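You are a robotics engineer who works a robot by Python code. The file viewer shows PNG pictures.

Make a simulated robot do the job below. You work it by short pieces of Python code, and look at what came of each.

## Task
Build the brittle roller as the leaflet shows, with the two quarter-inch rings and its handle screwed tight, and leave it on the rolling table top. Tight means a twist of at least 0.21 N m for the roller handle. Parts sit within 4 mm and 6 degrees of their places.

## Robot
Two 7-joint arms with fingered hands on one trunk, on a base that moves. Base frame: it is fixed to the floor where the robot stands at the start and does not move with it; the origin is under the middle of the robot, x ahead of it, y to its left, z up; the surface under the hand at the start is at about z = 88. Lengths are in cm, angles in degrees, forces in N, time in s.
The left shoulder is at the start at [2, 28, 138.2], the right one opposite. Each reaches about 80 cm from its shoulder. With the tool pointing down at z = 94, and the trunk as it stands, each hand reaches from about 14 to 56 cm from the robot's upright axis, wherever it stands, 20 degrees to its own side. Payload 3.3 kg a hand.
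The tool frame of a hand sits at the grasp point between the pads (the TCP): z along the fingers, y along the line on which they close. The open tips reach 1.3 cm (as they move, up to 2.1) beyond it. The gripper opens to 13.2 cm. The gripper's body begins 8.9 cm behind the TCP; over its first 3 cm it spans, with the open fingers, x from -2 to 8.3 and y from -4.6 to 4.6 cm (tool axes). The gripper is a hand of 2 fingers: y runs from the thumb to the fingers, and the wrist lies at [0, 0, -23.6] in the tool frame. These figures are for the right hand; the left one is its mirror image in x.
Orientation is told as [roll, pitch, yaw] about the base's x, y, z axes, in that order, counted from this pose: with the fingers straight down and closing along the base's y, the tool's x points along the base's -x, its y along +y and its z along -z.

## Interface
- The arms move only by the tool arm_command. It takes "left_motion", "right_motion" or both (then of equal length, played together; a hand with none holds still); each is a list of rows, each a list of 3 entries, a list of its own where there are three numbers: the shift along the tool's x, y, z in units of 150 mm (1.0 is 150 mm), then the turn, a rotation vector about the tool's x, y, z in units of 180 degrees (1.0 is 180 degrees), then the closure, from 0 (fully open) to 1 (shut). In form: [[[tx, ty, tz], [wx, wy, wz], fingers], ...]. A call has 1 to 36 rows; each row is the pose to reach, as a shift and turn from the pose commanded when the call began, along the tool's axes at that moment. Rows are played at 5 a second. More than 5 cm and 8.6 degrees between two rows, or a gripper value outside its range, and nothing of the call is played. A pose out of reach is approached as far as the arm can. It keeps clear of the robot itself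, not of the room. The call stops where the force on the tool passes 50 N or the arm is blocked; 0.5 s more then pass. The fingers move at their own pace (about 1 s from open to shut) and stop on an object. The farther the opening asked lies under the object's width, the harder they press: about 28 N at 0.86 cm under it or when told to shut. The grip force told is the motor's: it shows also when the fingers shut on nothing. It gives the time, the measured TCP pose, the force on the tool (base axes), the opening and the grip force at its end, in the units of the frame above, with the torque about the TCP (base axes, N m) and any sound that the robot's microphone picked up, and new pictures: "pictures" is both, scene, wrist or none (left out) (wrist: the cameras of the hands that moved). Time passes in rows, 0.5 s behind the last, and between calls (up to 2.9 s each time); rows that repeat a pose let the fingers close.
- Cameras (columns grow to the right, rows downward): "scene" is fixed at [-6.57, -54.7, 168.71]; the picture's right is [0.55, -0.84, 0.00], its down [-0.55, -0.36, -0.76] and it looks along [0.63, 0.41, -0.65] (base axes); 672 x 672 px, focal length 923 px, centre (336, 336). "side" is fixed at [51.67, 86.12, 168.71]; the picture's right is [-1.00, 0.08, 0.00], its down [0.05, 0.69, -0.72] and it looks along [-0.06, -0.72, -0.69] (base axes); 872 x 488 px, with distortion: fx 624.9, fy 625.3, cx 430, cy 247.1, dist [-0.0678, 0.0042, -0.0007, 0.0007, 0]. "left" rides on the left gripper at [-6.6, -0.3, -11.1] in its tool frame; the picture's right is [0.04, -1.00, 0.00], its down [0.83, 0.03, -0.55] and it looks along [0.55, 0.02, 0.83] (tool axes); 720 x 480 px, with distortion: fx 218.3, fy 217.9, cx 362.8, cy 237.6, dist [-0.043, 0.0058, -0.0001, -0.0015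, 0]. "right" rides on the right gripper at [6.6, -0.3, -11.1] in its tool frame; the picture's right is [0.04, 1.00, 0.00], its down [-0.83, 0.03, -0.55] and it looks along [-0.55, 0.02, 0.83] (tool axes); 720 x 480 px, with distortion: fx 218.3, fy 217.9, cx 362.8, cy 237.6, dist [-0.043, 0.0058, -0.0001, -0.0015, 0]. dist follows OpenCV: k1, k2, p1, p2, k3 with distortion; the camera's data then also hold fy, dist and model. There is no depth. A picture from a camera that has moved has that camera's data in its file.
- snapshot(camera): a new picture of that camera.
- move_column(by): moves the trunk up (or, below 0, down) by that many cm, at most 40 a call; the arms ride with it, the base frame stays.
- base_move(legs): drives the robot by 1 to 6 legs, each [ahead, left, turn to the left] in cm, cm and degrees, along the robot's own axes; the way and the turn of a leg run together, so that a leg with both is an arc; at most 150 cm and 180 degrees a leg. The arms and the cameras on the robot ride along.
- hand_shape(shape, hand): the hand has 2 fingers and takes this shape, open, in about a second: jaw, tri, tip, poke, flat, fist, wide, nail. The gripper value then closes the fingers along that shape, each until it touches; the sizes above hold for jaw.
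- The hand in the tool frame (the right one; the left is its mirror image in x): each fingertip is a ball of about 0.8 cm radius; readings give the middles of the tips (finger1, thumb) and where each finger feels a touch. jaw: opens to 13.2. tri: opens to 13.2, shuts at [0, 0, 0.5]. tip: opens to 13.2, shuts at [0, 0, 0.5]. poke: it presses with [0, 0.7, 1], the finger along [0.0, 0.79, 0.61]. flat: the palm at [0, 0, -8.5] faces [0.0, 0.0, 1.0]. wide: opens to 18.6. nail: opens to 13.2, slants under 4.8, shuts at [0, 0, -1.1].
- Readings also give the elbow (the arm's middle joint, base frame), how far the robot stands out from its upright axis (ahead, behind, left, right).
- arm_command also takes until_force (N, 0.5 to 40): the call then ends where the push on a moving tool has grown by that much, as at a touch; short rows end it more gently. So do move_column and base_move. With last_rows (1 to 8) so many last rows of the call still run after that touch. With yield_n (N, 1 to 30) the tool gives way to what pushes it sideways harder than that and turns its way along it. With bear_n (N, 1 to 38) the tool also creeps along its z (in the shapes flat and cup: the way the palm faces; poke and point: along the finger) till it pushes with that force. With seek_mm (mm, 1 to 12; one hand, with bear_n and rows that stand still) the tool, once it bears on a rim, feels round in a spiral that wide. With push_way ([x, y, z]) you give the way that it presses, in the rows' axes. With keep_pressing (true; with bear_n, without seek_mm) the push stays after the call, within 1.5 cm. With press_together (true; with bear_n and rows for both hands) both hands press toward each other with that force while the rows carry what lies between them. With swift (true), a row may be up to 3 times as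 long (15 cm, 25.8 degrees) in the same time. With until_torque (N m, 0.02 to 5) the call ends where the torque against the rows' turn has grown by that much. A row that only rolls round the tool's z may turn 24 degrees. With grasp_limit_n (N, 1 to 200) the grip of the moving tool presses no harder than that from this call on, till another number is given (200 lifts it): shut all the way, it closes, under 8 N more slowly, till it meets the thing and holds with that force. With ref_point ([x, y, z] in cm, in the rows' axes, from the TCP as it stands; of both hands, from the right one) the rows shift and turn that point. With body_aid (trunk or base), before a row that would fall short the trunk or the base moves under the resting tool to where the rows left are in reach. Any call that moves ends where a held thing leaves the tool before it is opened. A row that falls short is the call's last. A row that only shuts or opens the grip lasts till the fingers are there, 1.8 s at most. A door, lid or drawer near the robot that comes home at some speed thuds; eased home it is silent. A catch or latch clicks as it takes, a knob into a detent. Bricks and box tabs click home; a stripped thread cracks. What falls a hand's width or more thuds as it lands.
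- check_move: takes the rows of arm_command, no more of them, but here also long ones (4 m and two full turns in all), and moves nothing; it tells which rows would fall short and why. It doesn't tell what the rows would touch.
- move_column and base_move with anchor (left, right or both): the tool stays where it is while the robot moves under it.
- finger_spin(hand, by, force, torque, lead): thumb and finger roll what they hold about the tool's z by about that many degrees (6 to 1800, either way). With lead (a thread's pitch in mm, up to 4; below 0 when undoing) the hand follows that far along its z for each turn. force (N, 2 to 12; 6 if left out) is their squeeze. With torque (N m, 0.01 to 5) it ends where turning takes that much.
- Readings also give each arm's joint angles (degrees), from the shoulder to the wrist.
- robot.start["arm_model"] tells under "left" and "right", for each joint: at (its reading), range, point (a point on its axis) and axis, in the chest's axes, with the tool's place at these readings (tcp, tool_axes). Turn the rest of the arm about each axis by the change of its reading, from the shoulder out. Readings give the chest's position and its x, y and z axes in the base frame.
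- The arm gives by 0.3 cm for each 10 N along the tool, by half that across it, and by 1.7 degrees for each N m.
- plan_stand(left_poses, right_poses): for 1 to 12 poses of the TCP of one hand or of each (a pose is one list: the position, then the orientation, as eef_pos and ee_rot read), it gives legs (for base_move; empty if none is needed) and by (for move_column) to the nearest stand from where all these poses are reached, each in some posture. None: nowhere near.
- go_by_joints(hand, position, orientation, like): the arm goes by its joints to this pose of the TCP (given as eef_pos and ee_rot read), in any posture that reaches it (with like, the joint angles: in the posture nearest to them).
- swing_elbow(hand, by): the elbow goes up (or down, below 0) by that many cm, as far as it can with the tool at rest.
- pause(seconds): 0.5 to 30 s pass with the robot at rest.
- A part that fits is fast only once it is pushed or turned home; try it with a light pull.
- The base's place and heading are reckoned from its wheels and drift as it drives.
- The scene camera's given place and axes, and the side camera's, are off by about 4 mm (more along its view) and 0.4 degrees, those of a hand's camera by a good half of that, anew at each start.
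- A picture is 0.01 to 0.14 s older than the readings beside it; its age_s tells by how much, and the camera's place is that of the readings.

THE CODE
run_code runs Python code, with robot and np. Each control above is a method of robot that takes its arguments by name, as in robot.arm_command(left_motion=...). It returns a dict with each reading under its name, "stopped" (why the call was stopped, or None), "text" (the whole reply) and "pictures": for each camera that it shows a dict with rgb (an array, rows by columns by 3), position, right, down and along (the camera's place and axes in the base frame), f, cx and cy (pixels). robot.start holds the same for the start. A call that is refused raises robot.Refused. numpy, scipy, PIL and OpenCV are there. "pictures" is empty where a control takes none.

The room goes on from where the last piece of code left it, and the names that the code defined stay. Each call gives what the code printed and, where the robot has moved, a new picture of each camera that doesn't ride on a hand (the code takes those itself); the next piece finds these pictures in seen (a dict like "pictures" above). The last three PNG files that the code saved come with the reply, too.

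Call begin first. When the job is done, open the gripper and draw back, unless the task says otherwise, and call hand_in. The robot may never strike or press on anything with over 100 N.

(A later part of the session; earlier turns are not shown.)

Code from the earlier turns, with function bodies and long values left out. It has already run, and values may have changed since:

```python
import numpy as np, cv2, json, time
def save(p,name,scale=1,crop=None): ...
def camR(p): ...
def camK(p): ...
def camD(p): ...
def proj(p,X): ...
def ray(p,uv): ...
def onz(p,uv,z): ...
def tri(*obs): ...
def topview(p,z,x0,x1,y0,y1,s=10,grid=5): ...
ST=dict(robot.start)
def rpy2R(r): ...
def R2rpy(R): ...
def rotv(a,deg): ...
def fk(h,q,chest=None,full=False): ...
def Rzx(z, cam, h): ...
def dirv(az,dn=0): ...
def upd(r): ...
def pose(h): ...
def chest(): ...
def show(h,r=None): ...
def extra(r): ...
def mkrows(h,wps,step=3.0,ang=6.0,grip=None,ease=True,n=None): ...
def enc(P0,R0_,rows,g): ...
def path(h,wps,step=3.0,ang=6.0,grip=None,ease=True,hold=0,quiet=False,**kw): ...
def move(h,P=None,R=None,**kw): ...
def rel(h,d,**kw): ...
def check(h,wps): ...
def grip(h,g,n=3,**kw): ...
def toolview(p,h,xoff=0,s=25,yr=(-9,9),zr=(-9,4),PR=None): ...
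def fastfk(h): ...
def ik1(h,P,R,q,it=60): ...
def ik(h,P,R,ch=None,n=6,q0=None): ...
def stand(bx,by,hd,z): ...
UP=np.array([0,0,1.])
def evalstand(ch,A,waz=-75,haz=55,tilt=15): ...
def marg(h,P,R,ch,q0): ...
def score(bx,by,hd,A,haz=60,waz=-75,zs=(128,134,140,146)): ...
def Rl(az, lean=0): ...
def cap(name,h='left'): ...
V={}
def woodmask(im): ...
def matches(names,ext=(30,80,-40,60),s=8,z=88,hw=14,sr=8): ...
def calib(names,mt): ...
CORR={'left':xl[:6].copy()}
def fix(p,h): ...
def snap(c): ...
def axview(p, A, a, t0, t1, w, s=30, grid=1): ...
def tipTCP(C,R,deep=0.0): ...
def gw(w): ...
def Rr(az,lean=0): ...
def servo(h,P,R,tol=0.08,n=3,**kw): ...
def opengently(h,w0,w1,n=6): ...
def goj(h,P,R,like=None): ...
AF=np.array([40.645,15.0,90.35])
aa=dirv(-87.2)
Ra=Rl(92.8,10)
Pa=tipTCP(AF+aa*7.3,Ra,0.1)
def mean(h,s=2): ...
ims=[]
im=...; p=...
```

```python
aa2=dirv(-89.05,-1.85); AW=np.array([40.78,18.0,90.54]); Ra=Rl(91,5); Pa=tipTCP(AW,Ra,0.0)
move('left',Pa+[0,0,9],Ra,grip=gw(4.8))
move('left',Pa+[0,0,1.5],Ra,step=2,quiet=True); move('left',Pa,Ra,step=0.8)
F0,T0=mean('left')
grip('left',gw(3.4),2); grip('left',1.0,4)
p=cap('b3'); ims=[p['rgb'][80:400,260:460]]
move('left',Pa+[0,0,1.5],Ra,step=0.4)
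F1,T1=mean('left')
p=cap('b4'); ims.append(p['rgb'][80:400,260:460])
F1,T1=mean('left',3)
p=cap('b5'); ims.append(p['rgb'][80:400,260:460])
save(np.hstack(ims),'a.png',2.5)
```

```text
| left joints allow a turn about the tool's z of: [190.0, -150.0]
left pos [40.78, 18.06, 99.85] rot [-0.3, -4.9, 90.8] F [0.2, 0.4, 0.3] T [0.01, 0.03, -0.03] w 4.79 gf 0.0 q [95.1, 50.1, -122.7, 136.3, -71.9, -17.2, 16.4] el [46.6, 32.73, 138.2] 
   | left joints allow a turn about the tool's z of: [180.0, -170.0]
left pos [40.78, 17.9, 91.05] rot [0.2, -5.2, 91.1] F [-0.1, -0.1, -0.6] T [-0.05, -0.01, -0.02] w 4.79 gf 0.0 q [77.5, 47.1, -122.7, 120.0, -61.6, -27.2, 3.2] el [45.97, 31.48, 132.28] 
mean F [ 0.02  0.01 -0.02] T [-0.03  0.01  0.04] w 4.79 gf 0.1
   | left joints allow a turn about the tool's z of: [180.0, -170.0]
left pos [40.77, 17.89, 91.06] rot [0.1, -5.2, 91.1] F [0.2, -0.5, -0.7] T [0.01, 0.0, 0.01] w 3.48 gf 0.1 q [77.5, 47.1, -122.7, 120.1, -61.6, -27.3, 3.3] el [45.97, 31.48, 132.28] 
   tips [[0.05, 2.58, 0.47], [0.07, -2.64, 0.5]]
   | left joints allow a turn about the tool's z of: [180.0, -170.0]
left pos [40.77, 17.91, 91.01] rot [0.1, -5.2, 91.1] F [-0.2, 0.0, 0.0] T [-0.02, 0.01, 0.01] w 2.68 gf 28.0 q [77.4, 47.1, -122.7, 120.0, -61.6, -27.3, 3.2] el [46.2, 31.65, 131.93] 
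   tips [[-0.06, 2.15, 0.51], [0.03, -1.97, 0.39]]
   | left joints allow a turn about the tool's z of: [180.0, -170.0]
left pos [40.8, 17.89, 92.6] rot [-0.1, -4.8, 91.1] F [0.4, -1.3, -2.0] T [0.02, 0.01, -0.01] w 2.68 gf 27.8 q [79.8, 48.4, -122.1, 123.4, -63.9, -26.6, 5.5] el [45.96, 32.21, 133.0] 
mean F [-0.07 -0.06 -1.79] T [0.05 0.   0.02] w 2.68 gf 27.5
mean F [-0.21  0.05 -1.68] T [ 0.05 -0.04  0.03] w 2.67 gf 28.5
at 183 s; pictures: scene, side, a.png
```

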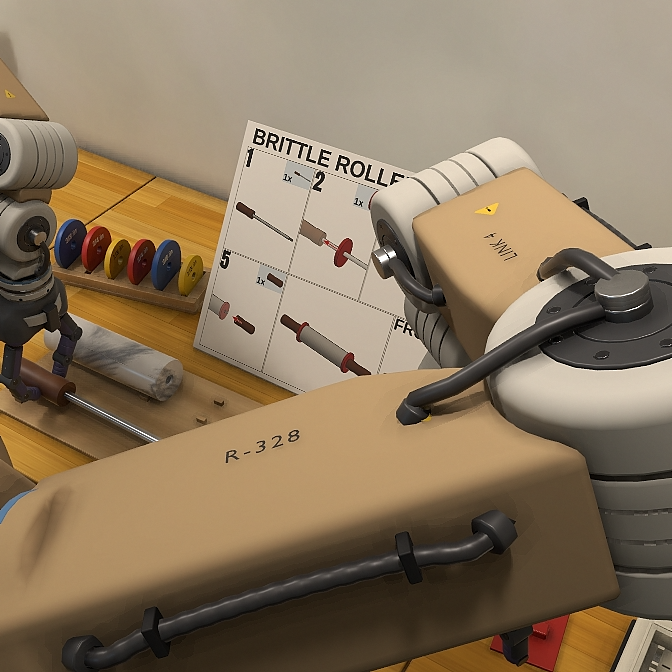

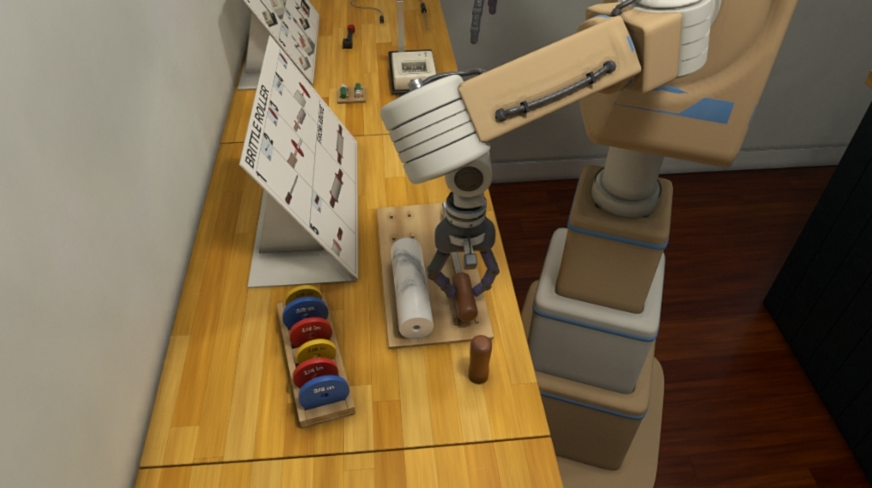

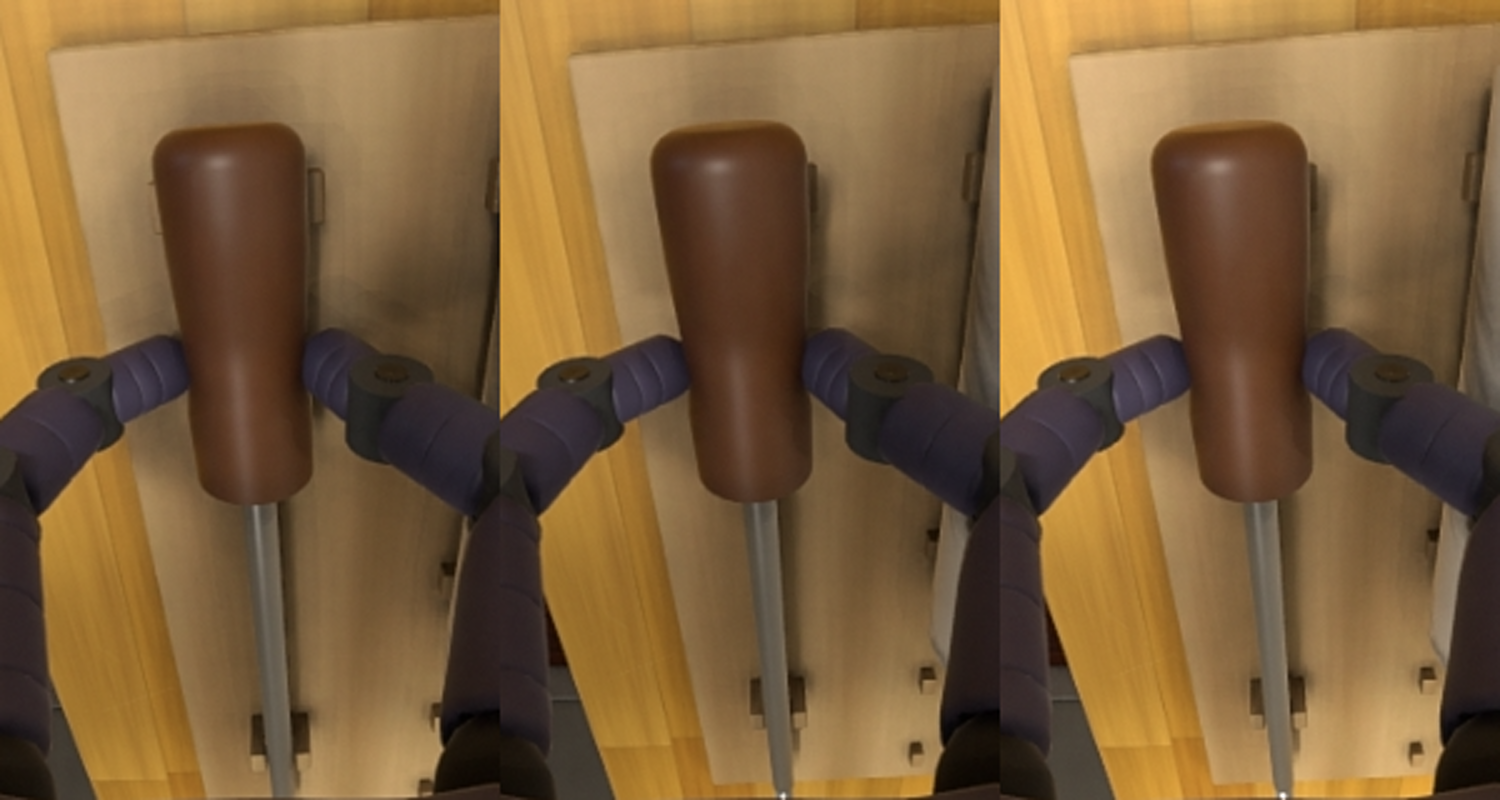

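```python
move('left',Pa+[0,0,3.5],Ra,step=0.4)
F1,T1=mean('left')
p=cap('b6')
save(np.hstack([V[n]['rgb'][110:410,300:430] for n in('b3','b4','b5','b6')]),'a.png',3)
def torq(h,n=8):
    T=[upd(robot.pause(seconds=0.5))[h+'_ft_torque'] for i in range(n)]; print('torque',np.mean(T,0).round(3),np.std(T,0).round(3)); return np.mean(T,0)
torq('left')
save(snap('side'),'b.png',5,(400,180,530,340))
```

```text
| left joints allow a turn about the tool's z of: [180.0, -160.0]
left pos [40.91, 18.09, 94.5] rot [0.0, -4.7, 90.6] F [-0.1, -0.5, -2.3] T [0.05, 0.04, 0.02] w 2.67 gf 27.9 q [82.8, 49.5, -121.2, 127.0, -67.1, -24.9, 7.9] el [46.12, 32.75, 134.3] 
mean F [-0.1   0.1  -1.68] T [ 0.03 -0.04 -0.02] w 2.67 gf 27.8
torque [0.03 0.01 0.  ] [0.02 0.01 0.02]
at 191 s; pictures: scene, side, a.png, b.png
```

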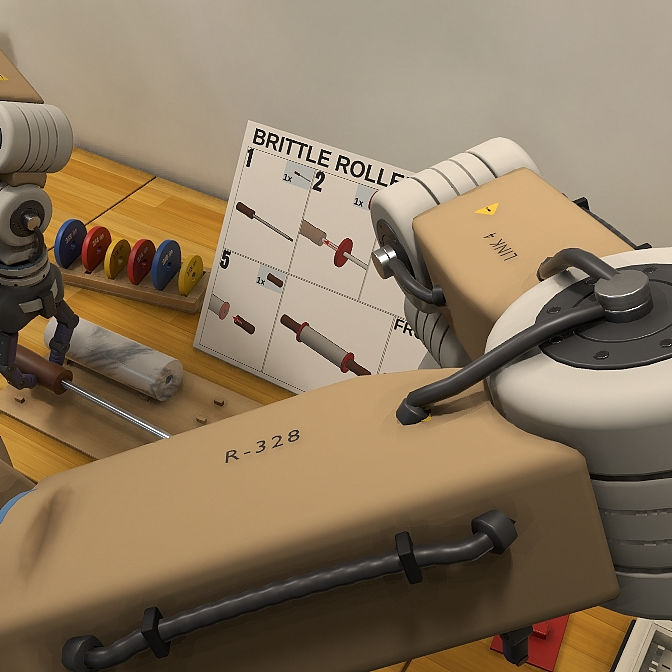

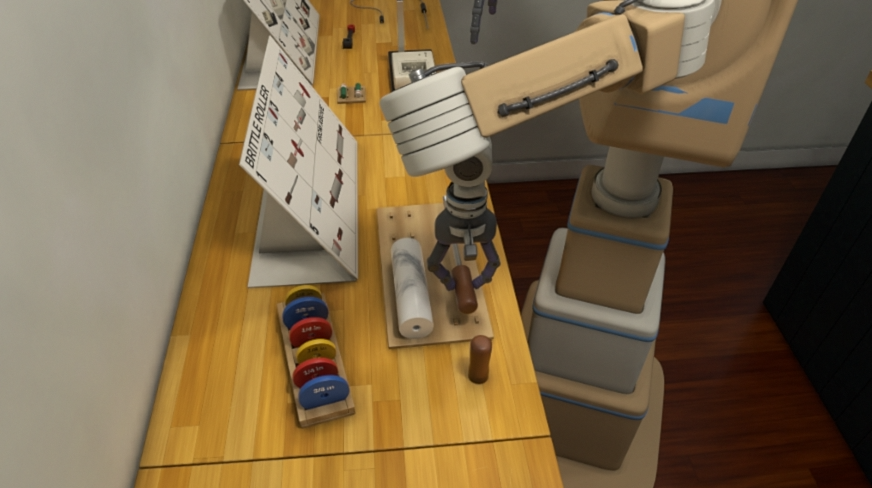

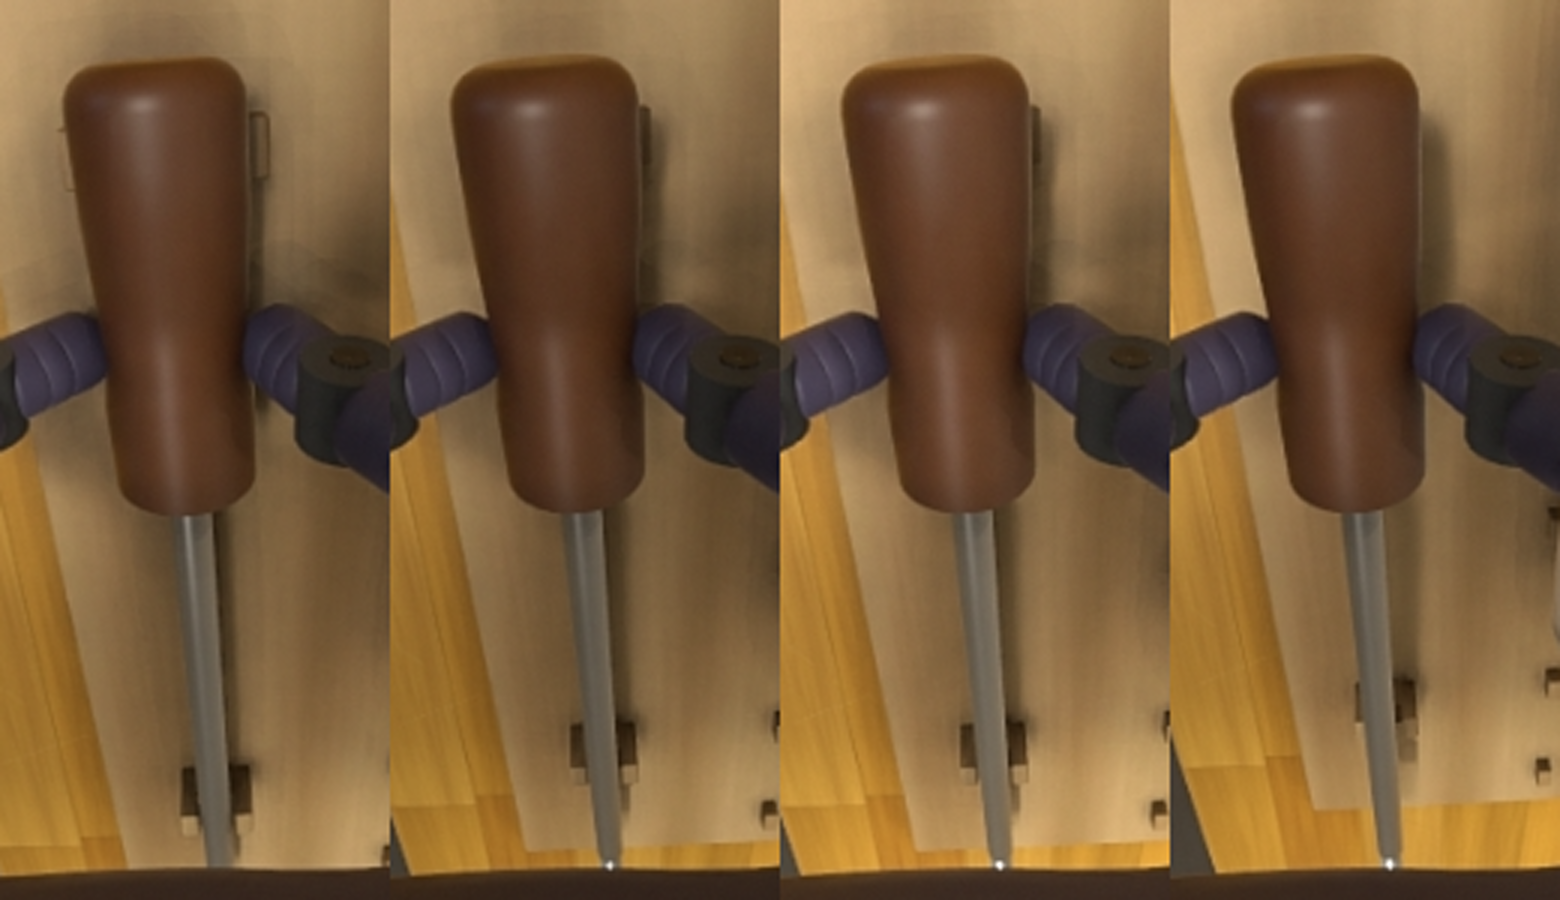

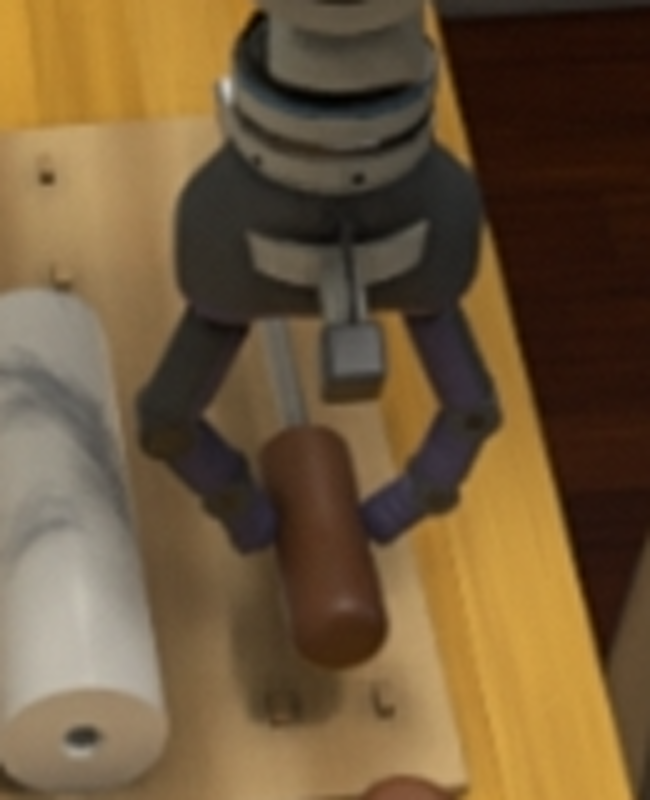

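```python
move('left',Pa+[-0.1,0,1.0],Rl(91.6,5),step=0.6,quiet=True)
p=cap('b7')
r=move('left',Pa+[-0.1,0,-0.5],Rl(91.6,5),step=0.15,until_force=2.5,ease=False)
mean('left',1)
p=cap('b8')
save(np.hstack([V[n]['rgb'][110:410,300:430] for n in('b7','b8')]),'a.png',3)
```

```text
| left joints allow a turn about the tool's z of: [180.0, -170.0]
   | stopped in row 10 (left hand): the force on the tool changed by as much as was asked; the commanded pose now lies on the row's line, as far along as the tool got
left pos [40.67, 18.12, 90.98] rot [0.1, -4.9, 91.7] F [0.5, -1.4, -2.0] T [-0.03, -0.02, 0.04] w 2.71 gf 28.6 q [76.5, 47.9, -121.7, 120.3, -61.8, -27.8, 3.2] el [45.88, 31.67, 132.03] STOPPED: stopped in row 10 (left hand): the force on the tool changed by as much as was asked; the commanded pose now lies on the row's line, as far along as the tool got
mean F [ 0.12 -0.03 -1.4 ] T [0.   0.02 0.  ] w 2.69 gf 27.9
at 196 s; pictures: scene, side, a.png
```

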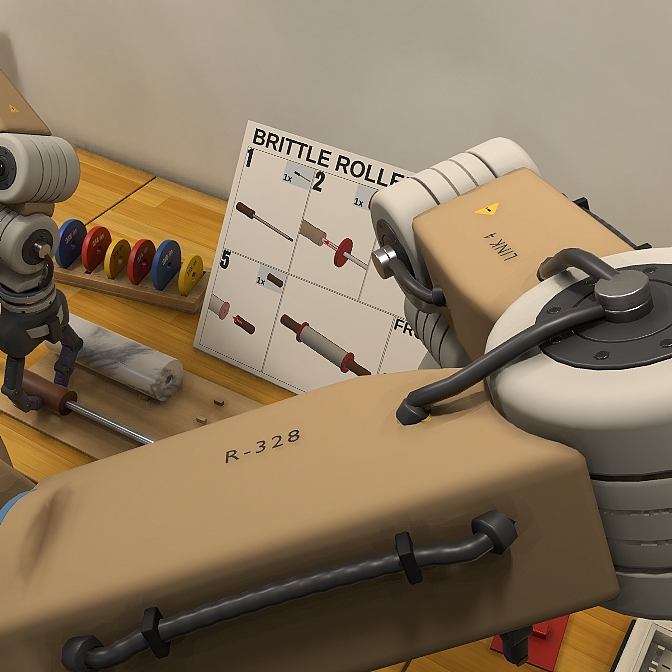

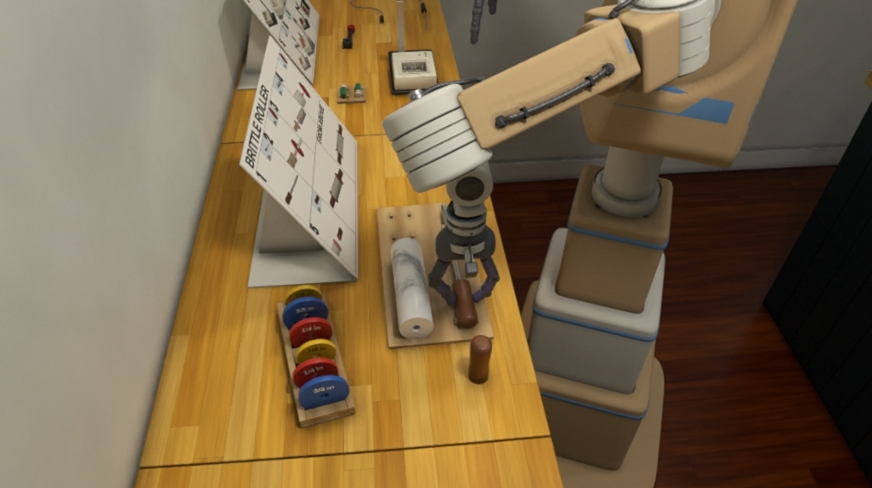

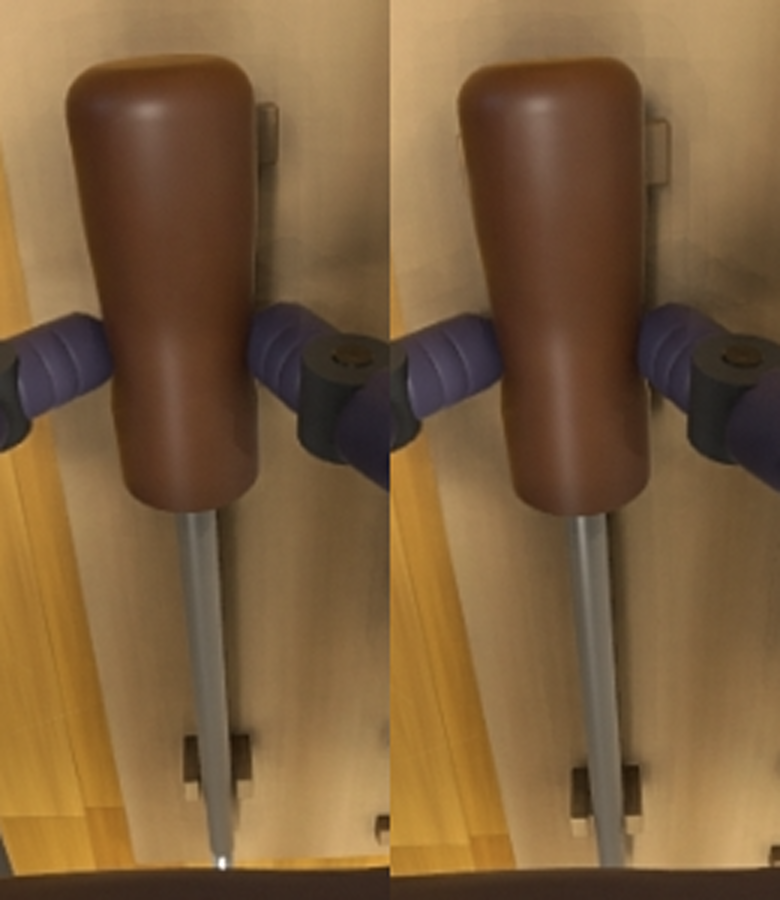

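```python
opengently('left',2.0,5.0,6)
rel('left',[0,0,9],step=2,quiet=True)
p=cap('b9'); im,b,d=axview(p,AF,aa,-10,23,2.5,45); save(im,'a.png')
def rob2base(v):
    x,y,hd=ST['robot x, y, heading']; return np.array([x,y,0])+rotv(UP,hd)@np.array(v,float)
move('left',rob2base([34,24,114]),Rl(60,0))
r=upd(robot.base_move(legs=[[0,0,22.8],[-2.7,13.3,0],[0,0,20]])); extra(r); print(ST['robot x, y, heading'],r['stopped']); show('left'); show('right')
```

```text
| left joints allow a turn about the tool's z of: [180.0, -170.0]
left pos [40.69, 18.07, 90.95] rot [0.1, -4.9, 91.7] F [0.0, -0.3, -0.2] T [0.02, 0.0, -0.02] w 4.89 gf 0.0 q [76.5, 47.8, -121.7, 120.1, -61.8, -27.8, 3.1] el [46.22, 32.05, 131.88] 
   | left joints allow a turn about the tool's z of: [160.0, -180.0]
left pos [47.57, 5.5, 114.04] rot [0.2, -0.2, 60.0] F [-0.7, -0.1, -0.5] T [0.02, -0.01, 0.01] w 4.93 gf 0.0 q [119.4, 33.5, -115.1, 120.3, -71.2, 16.8, -13.3] el [45.74, 25.35, 150.2] 
[4.02, 9.19, 19.7] None
left pos [28.04, 43.62, 113.93] rot [0.1, 0.0, 102.3] F [-0.3, -0.6, 0.1] T [-0.04, 0.01, -0.04] w 4.93 gf 0.1 q [119.3, 33.5, -115.0, 120.3, -71.1, 16.7, -13.2] el [13.81, 57.45, 150.17] 
right pos [46.25, -1.1, 111.6] rot [-0.2, 0.2, 19.7] F [0.1, 0.8, 0.5] T [-0.02, 0.0, -0.01] w 13.18 gf 0.1 q [113.5, 32.4, -114.1, 113.7, -72.3, 13.6, 79.2] el [43.05, -20.62, 147.42]
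at 206 s; pictures: scene, side, a.png
```

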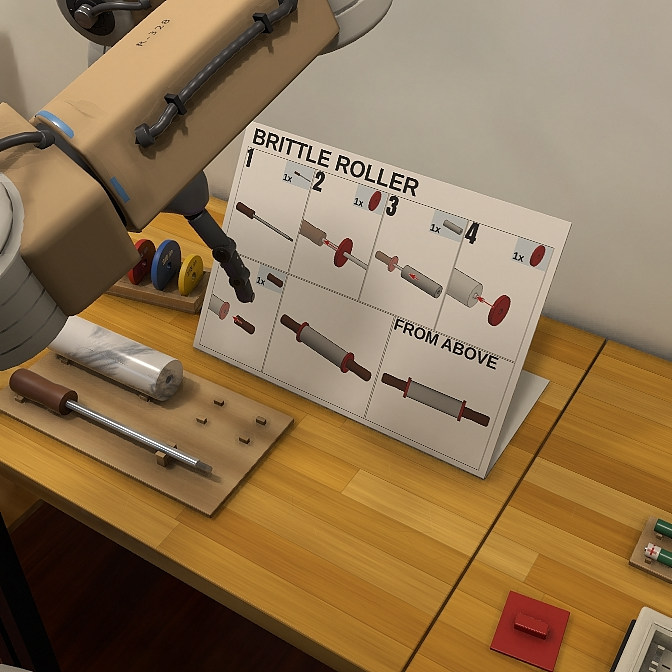

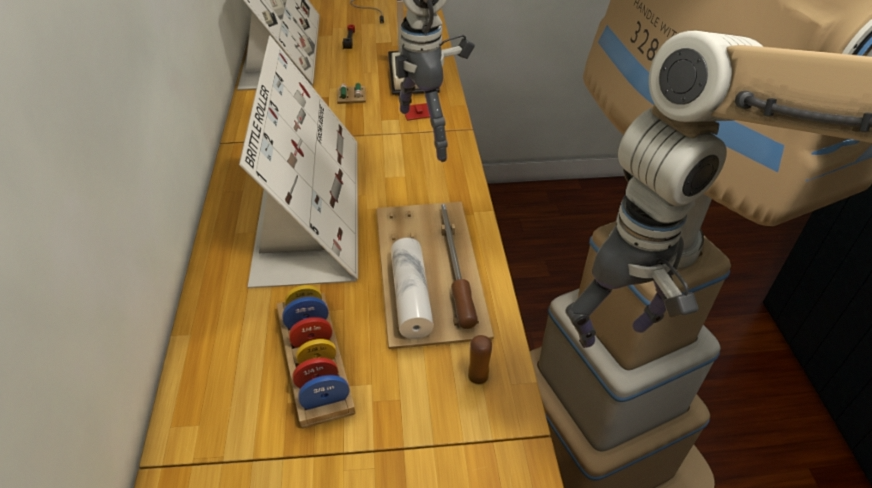

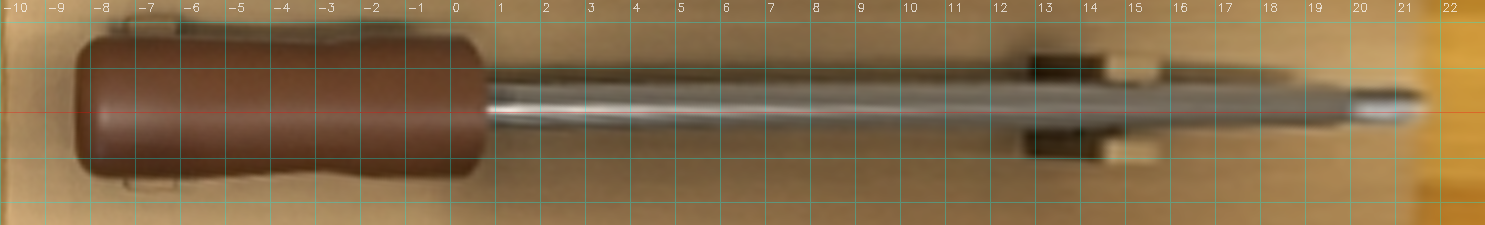

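```python
nr=[]
for i,(P,R) in enumerate([([44,-8,103],Rr(200,0)),([44,-14,102],Rr(140,5)),([44,-12,103],Rr(260,10)),([44,-8,103],Rr(330,5)),([44,-2,103],Rr(20,0)),([45,12,103],Rr(350,0)),([42,14,102],Rr(272,5)),([40,12,103],Rr(190,0))]):
    r=move('right',P,R,quiet=True); show('right',r); cap('r%d'%i,'right'); nr.append('r%d'%i)
mt=matches(nr); xr=calib(nr,mt)
```

```text
right pos [44.13, -8.1, 103.13] rot [-0.1, 0.2, 19.6] F [0.2, -0.2, -0.8] T [-0.02, -0.04, 0.0] w 13.18 gf 0.1 q [102.8, 44.5, -120.6, 121.5, -67.0, -3.3, 73.9] el [42.53, -26.55, 142.03] 
right pos [43.9, -13.99, 101.99] rot [0.3, 4.9, -39.6] F [-0.2, -0.8, 0.0] T [0.01, 0.01, 0.0] w 13.18 gf 0.0 q [99.2, 60.2, -118.9, 119.2, -67.1, -1.9, 115.9] el [39.16, -33.25, 140.11] 
right pos [44.17, -12.07, 103.1] rot [0.0, 9.7, 80.0] F [0.5, 0.7, -0.1] T [-0.03, -0.01, 0.01] w 13.18 gf 0.1 q [105.4, 39.8, -127.1, 118.7, -70.1, 0.2, 14.4] el [43.32, -24.38, 143.27] 
right pos [43.89, -7.73, 102.99] rot [0.3, 4.9, 149.9] F [-0.5, -0.5, 0.1] T [0.01, 0.0, 0.01] w 13.18 gf 0.0 q [106.0, 38.8, -125.8, 125.2, -65.5, -7.6, -48.4] el [43.45, -23.96, 142.92] 
right pos [43.94, -2.21, 102.92] rot [-0.1, 0.2, -159.7] F [-0.1, -0.4, 0.3] T [0.0, 0.02, -0.02] w 13.18 gf 0.1 q [104.7, 30.8, -125.0, 116.5, -60.0, -0.6, -98.9] el [44.14, -19.6, 143.81] 
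right pos [44.95, 12.05, 103.03] rot [0.2, 0.3, 170.0] F [-1.1, -0.6, -1.0] T [0.02, -0.02, 0.01] w 13.18 gf 0.2 q [98.0, 5.4, -115.6, 87.3, -65.8, 8.7, -68.3] el [43.04, -6.68, 141.57] 
right pos [42.01, 14.09, 101.94] rot [0.5, 5.0, 92.0] F [-0.3, 0.6, 0.7] T [-0.01, 0.05, 0.02] w 13.18 gf 0.1 q [96.6, -3.7, -115.6, 81.8, -69.8, 11.4, 13.0] el [40.88, -2.07, 140.39] 
right pos [40.1, 11.81, 102.97] rot [-0.2, 0.0, 9.8] F [-0.1, 0.1, 0.2] T [-0.02, -0.01, 0.02] w 13.18 gf 0.0 q [96.1, 6.1, -110.0, 98.8, -70.1, 2.7, 102.0] el [43.28, -6.9, 140.66] 
n 49 med before 0.5334843416312973 after 0.016250058105425225
[ 0.15  0.17 -0.02  0.24  0.28  0.12 87.92] sd [0.03 0.1  0.16 0.07 0.06 0.08 0.19]
[0.02 0.01 0.02 0.03 0.03 0.02]
at 233 s; pictures: scene, side
```

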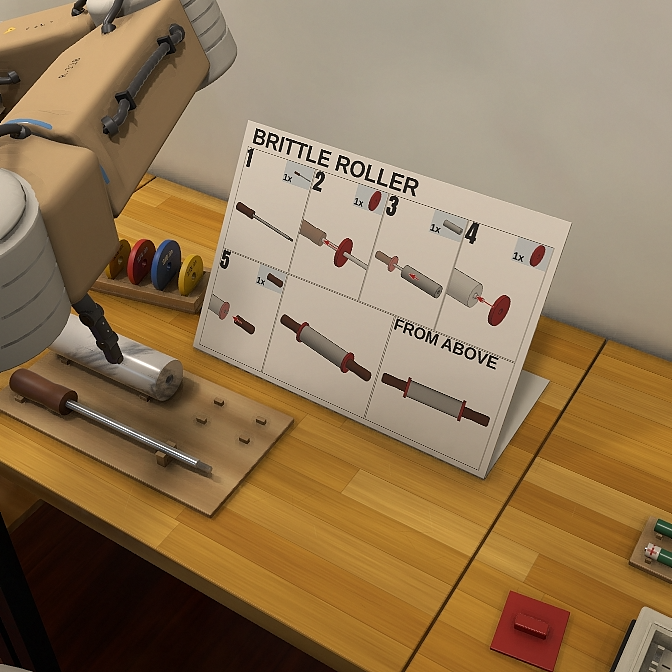

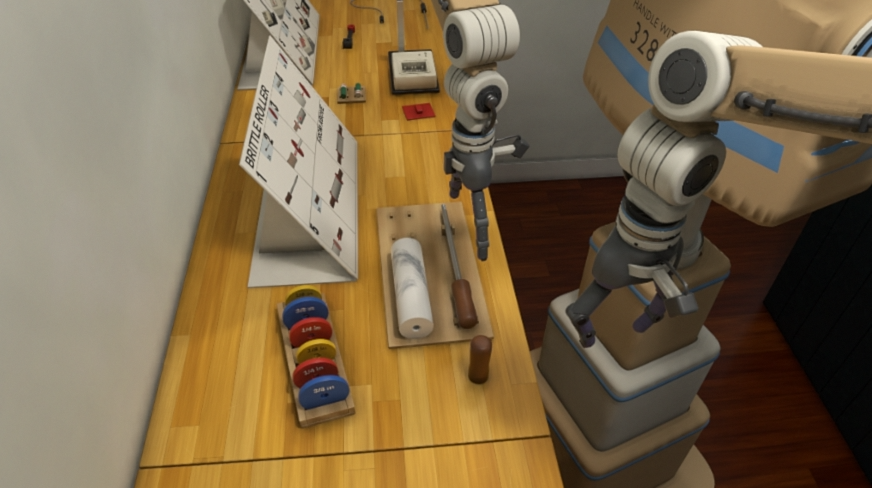

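```python
CORR['right']=xr[:6].copy()
for n in nr: V[n]=fix(V[n],'right')
ims=[]
for n in ['r4','r5','r6','r7']:
    im,b,d=axview(V[n],AF,aa,-10,23,2.5,45); ims.append(im); print(n,b,V[n]['position'])
save(np.vstack(ims),'a.png')
Ra=Rr(272.8,-10); Pa=tipTCP(AF+aa*-3.2+[0,0,0.1],Ra)
Rhold=Rzx(dirv(95,10),UP,'right')
check('right',[(Pa+[0,0,10],Ra),(Pa,Ra),(Pa+[0,0,14],Ra)])
```

```text
r4 [ 0.94  0.05 -0.34] [ 50.02   0.21 114.17]
r5 [ 0.91  0.04 -0.4 ] [ 51.37  11.32 114.14]
r6 [ 1.    0.05 -0.06] [ 42.44   8.51 113.76]
r7 [0.96 0.05 0.29] [ 33.64  10.72 114.23]
10 every row is in reach
right fingertips at the last pose, as now bent (base frame): [[33.0, 17.9, 104.4], [47.9, 18.7, 104.5]]
at 233 s; pictures: scene, side, a.png
```

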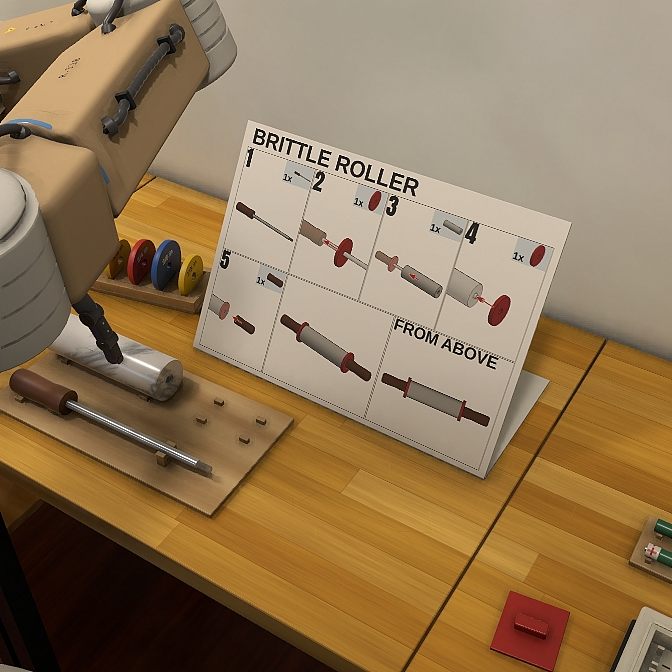

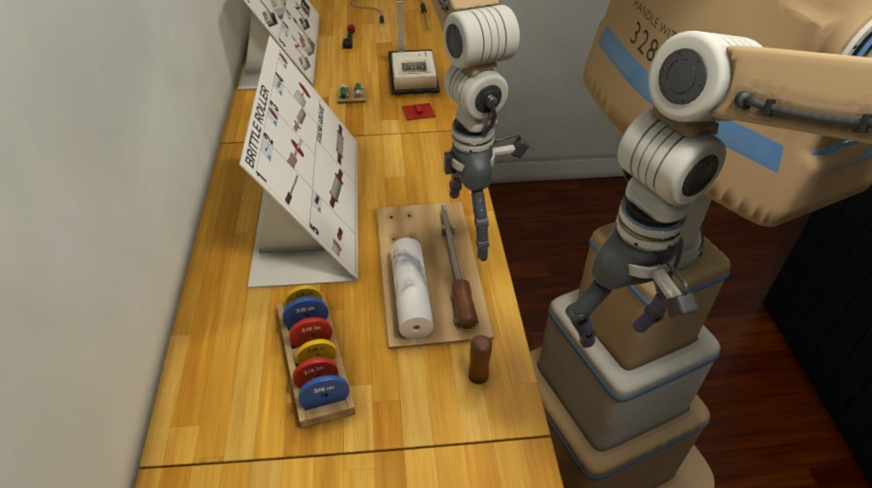

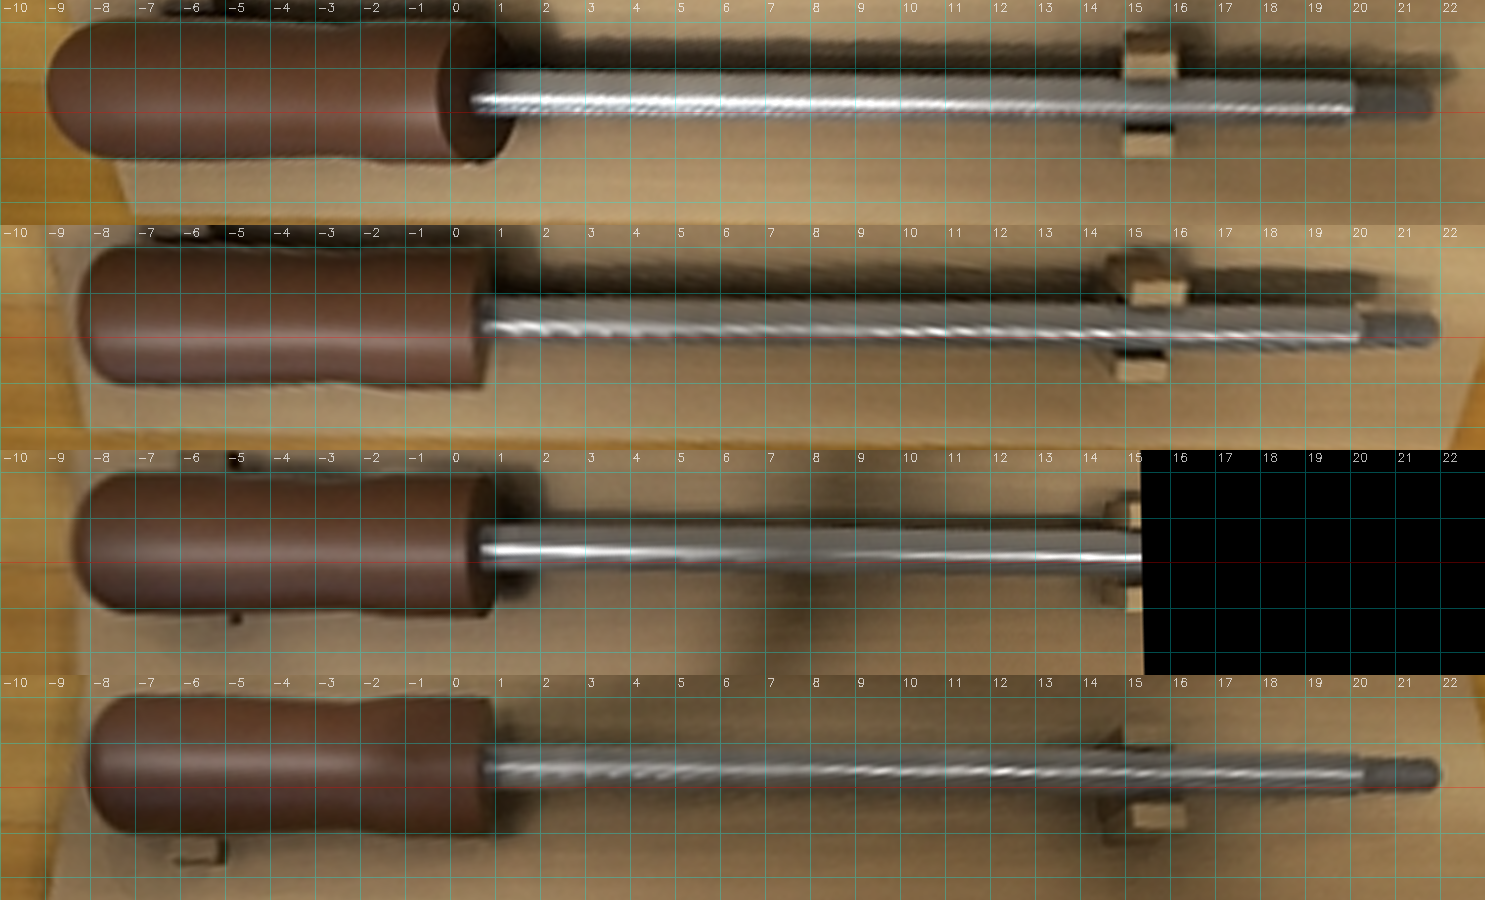

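```python
AW=np.array([40.96,17.62,90.45]); aa=dirv(-87.7); Ra=Rr(272.3,-10); Pa=tipTCP(AW,Ra)
move('right',Pa+[0,0,10],Ra,grip=gw(4.8))
move('right',Pa+[0,0,1.5],Ra,step=2,quiet=True); move('right',Pa,Ra,step=0.8)
servo('right',Pa,Ra)
p=cap('c0','right'); ims=[p['rgb'][0:400,260:460]]
grip('right',gw(3.4),2); grip('right',1.0,4)
p=cap('c1','right'); ims.append(p['rgb'][0:400,260:460])
move('right',Pa+[0,0,3],Ra,step=0.6)
mean('right')
p=cap('c2','right'); ims.append(p['rgb'][0:400,260:460])
save(np.hstack(ims),'a.png',2.5)
```

```text
| right joints allow a turn about the tool's z of: [170.0, -200.0]
right pos [40.87, 17.6, 101.01] rot [-0.2, -10.0, 92.3] F [0.0, -0.2, -0.3] T [-0.02, -0.02, -0.03] w 4.88 gf 0.0 q [97.9, 1.9, -121.9, 93.3, -48.6, 2.5, 19.0] el [42.44, -5.27, 141.61] 
   | right joints allow a turn about the tool's z of: [230.0, -190.0]
right pos [40.97, 17.54, 90.89] rot [0.0, -9.7, 92.3] F [0.0, 0.1, 0.1] T [0.0, -0.02, 0.01] w 4.88 gf 0.1 q [81.0, -0.8, -124.6, 77.0, -44.8, -2.9, 7.1] el [41.33, -4.07, 132.87] 
right pos [40.97, 17.54, 90.89] rot [0.0, -9.7, 92.3] F [0.0, 0.1, 0.1] T [0.0, -0.02, 0.01] w 4.88 gf 0.1 q [81.0, -0.8, -124.6, 77.0, -44.8, -2.9, 7.1] el [41.33, -4.07, 132.87] 
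   | right joints allow a turn about the tool's z of: [230.0, -190.0]
right pos [40.99, 17.56, 90.91] rot [-0.1, -9.7, 92.3] F [-0.9, 0.6, -0.3] T [0.0, -0.02, 0.0] w 3.36 gf 0.0 q [81.1, -0.8, -124.6, 77.1, -44.8, -3.0, 7.2] el [41.61, -4.09, 133.06] 
   tips [[-0.01, 2.58, 0.69], [-0.09, -2.63, 0.47]]
   | right joints allow a turn about the tool's z of: [230.0, -190.0]
right pos [40.98, 17.55, 90.86] rot [0.0, -9.7, 92.3] F [0.7, 0.3, 0.5] T [-0.01, 0.01, -0.01] w 2.86 gf 28.0 q [81.0, -0.8, -124.6, 77.1, -44.8, -3.0, 7.1] el [41.41, -4.28, 132.69] 
   tips [[0.0, 2.14, 0.42], [0.03, -1.95, 0.42]]
   | right joints allow a turn about the tool's z of: [190.0, -190.0]
right pos [40.96, 17.61, 94.01] rot [0.0, -9.8, 92.3] F [0.3, 0.1, -1.6] T [0.05, 0.02, 0.01] w 2.86 gf 28.5 q [85.2, 1.0, -121.9, 82.7, -48.0, -2.9, 9.9] el [42.63, -5.01, 135.13] 
mean F [-0.07 -0.22 -1.82] T [ 0.04  0.   -0.02] w 2.86 gf 27.4
at 246 s; pictures: scene, side, a.png
```

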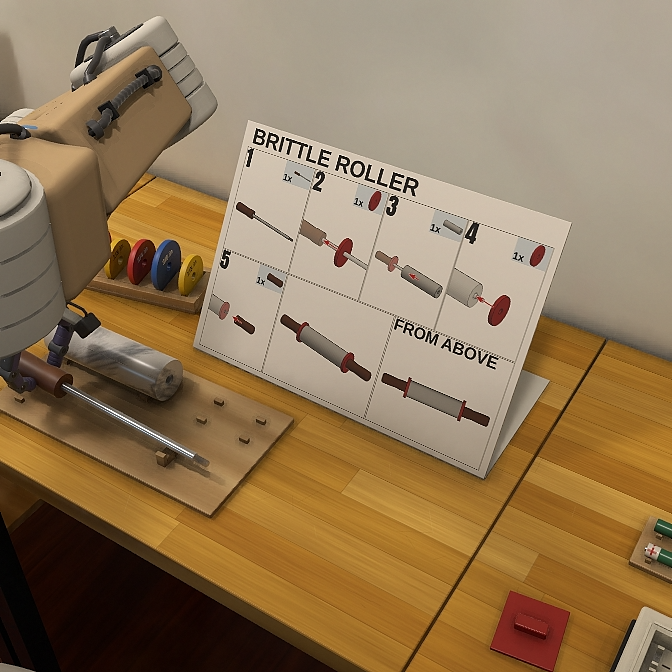

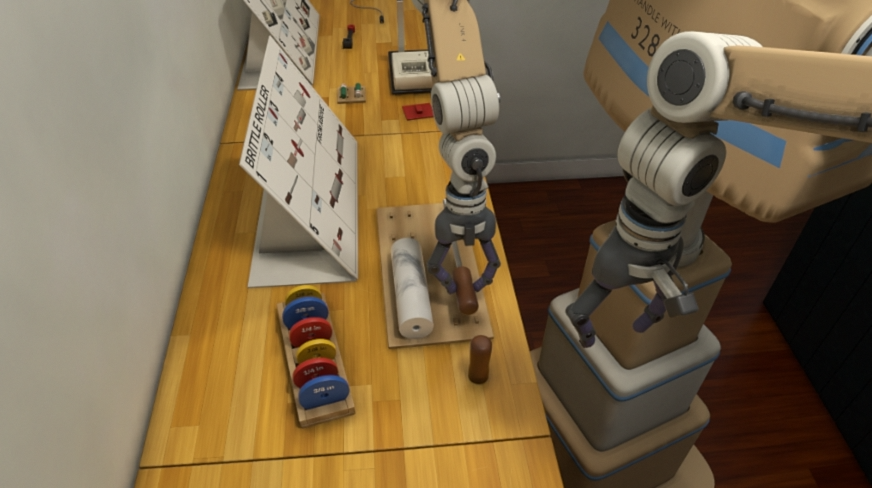

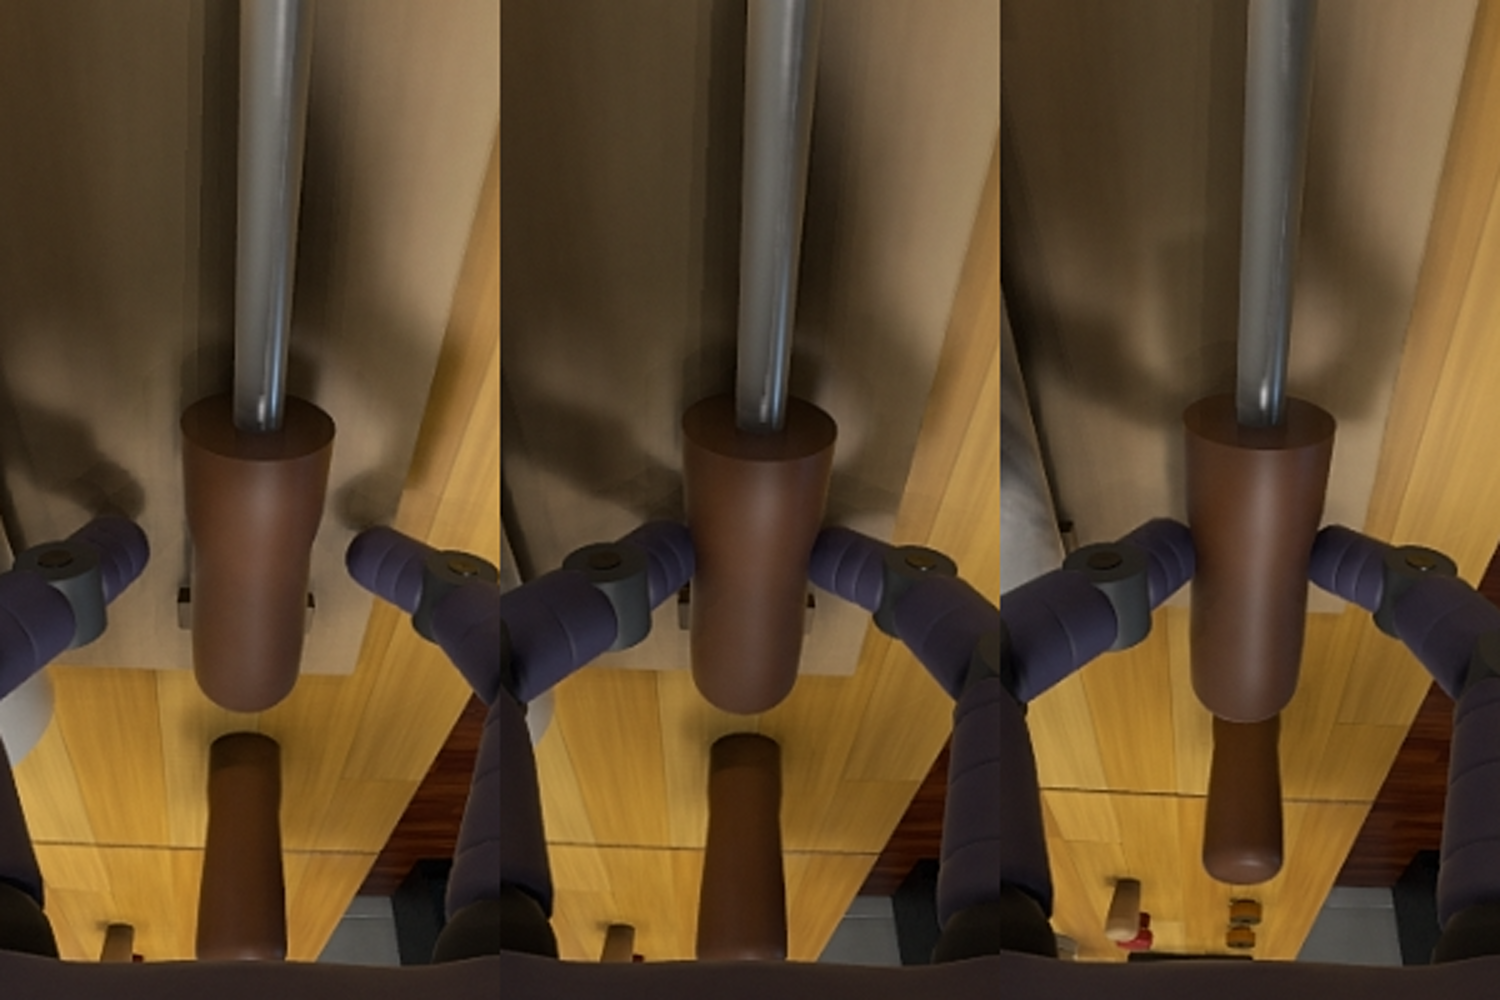

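```python
wps=[([40,14,108],Ra),([40,4,110],Rzx(dirv(-30,65),dirv(-30,-25),'right')),([44,8,110],Rzx(dirv(35,30),UP,'right')),([42,17,110],Rzx(dirv(85,10),UP,'right'))]
r=check('right',wps)
if 'every row' in r['text']:
    for w in wps: move('right',*w,ang=5)
    p=cap('c3','right'); save(p,'a.png',2)
```

```text
16 right hand would fall short: row 9, 10, 11, 12, 13, 14, 15, 16 (row 9: the arm would meet the robot's body; short by 0.6 cm and 7.0 degrees; another posture of the arm reaches the last pose; with body_aid the robot looks for a place from which the rows are in reach)
right fingertips at the last pose, as now bent (base frame): [[44.1, 17.2, 109.9], [40.1, 17.6, 109.9]]
at 246 s; pictures: scene, side
```

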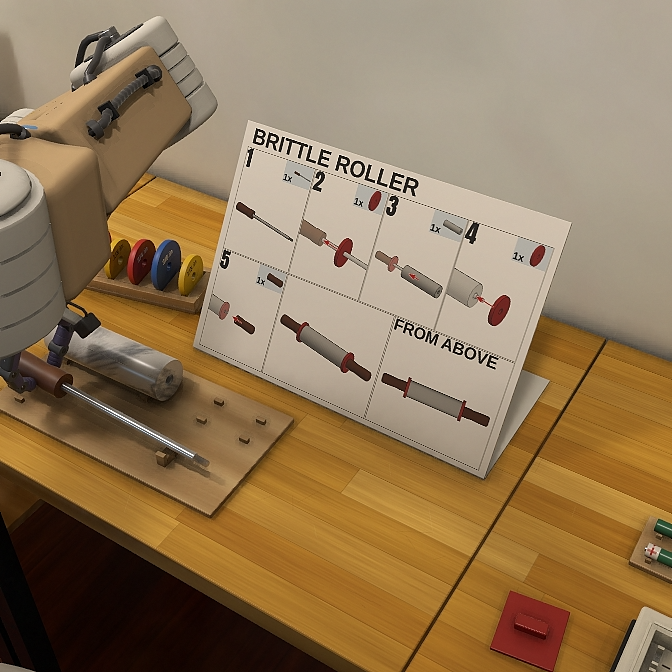

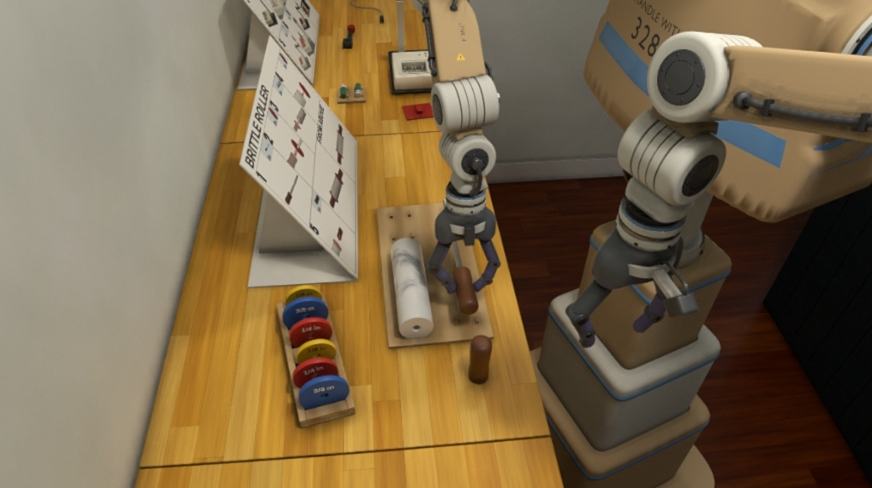

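```python
def roll(R,deg): return R@rotv([0,0,1],deg)
Rf=Rzx(dirv(95,10),UP,'right')
wps=[([43,12,108],Ra),([51,8,108],Rzx(dirv(92,65),[-1,0,0],'right')),([48,14,108],roll(Rzx(dirv(95,30),UP,'right'),-40)),([43,18,108],Rf)]
for P,R in wps: print(np.array(P)+24.5*(R@[np.cos(np.radians(7)),0,-np.sin(np.radians(7))]))
r=check('right',wps)
print(ik('right',wps[-1][0],Rf)[0])
```

```text
[ 43.98 -12.45 106.72]
[ 26.73   6.59 111.03]
[ 31.84  19.34 125.63]
[ 42.89  19.28 132.47]
16 every row is in reach
right fingertips at the last pose, as now bent (base frame): [[45.1, 18.6, 107.9], [41.0, 18.2, 107.9]]
(np.float64(1.3141356729503975e-13), np.float64(29.026907472787094), array([ 17.14,  26.45, -23.62,  92.23, -54.97,  10.81, 113.89]), array([[ 13.36, -10.1 , 138.97],
       [ 15.58, -16.31, 138.97],
       [ 19.04, -19.2 , 131.49],
       [ 29.27, -24.1 , 114.3 ],
       [ 45.07, -11.84, 114.5 ],
       [ 45.03,  -5.18, 112.1 ],
       [ 44.56,   0.21, 111.15]]))
at 246 s; pictures: scene, side
```

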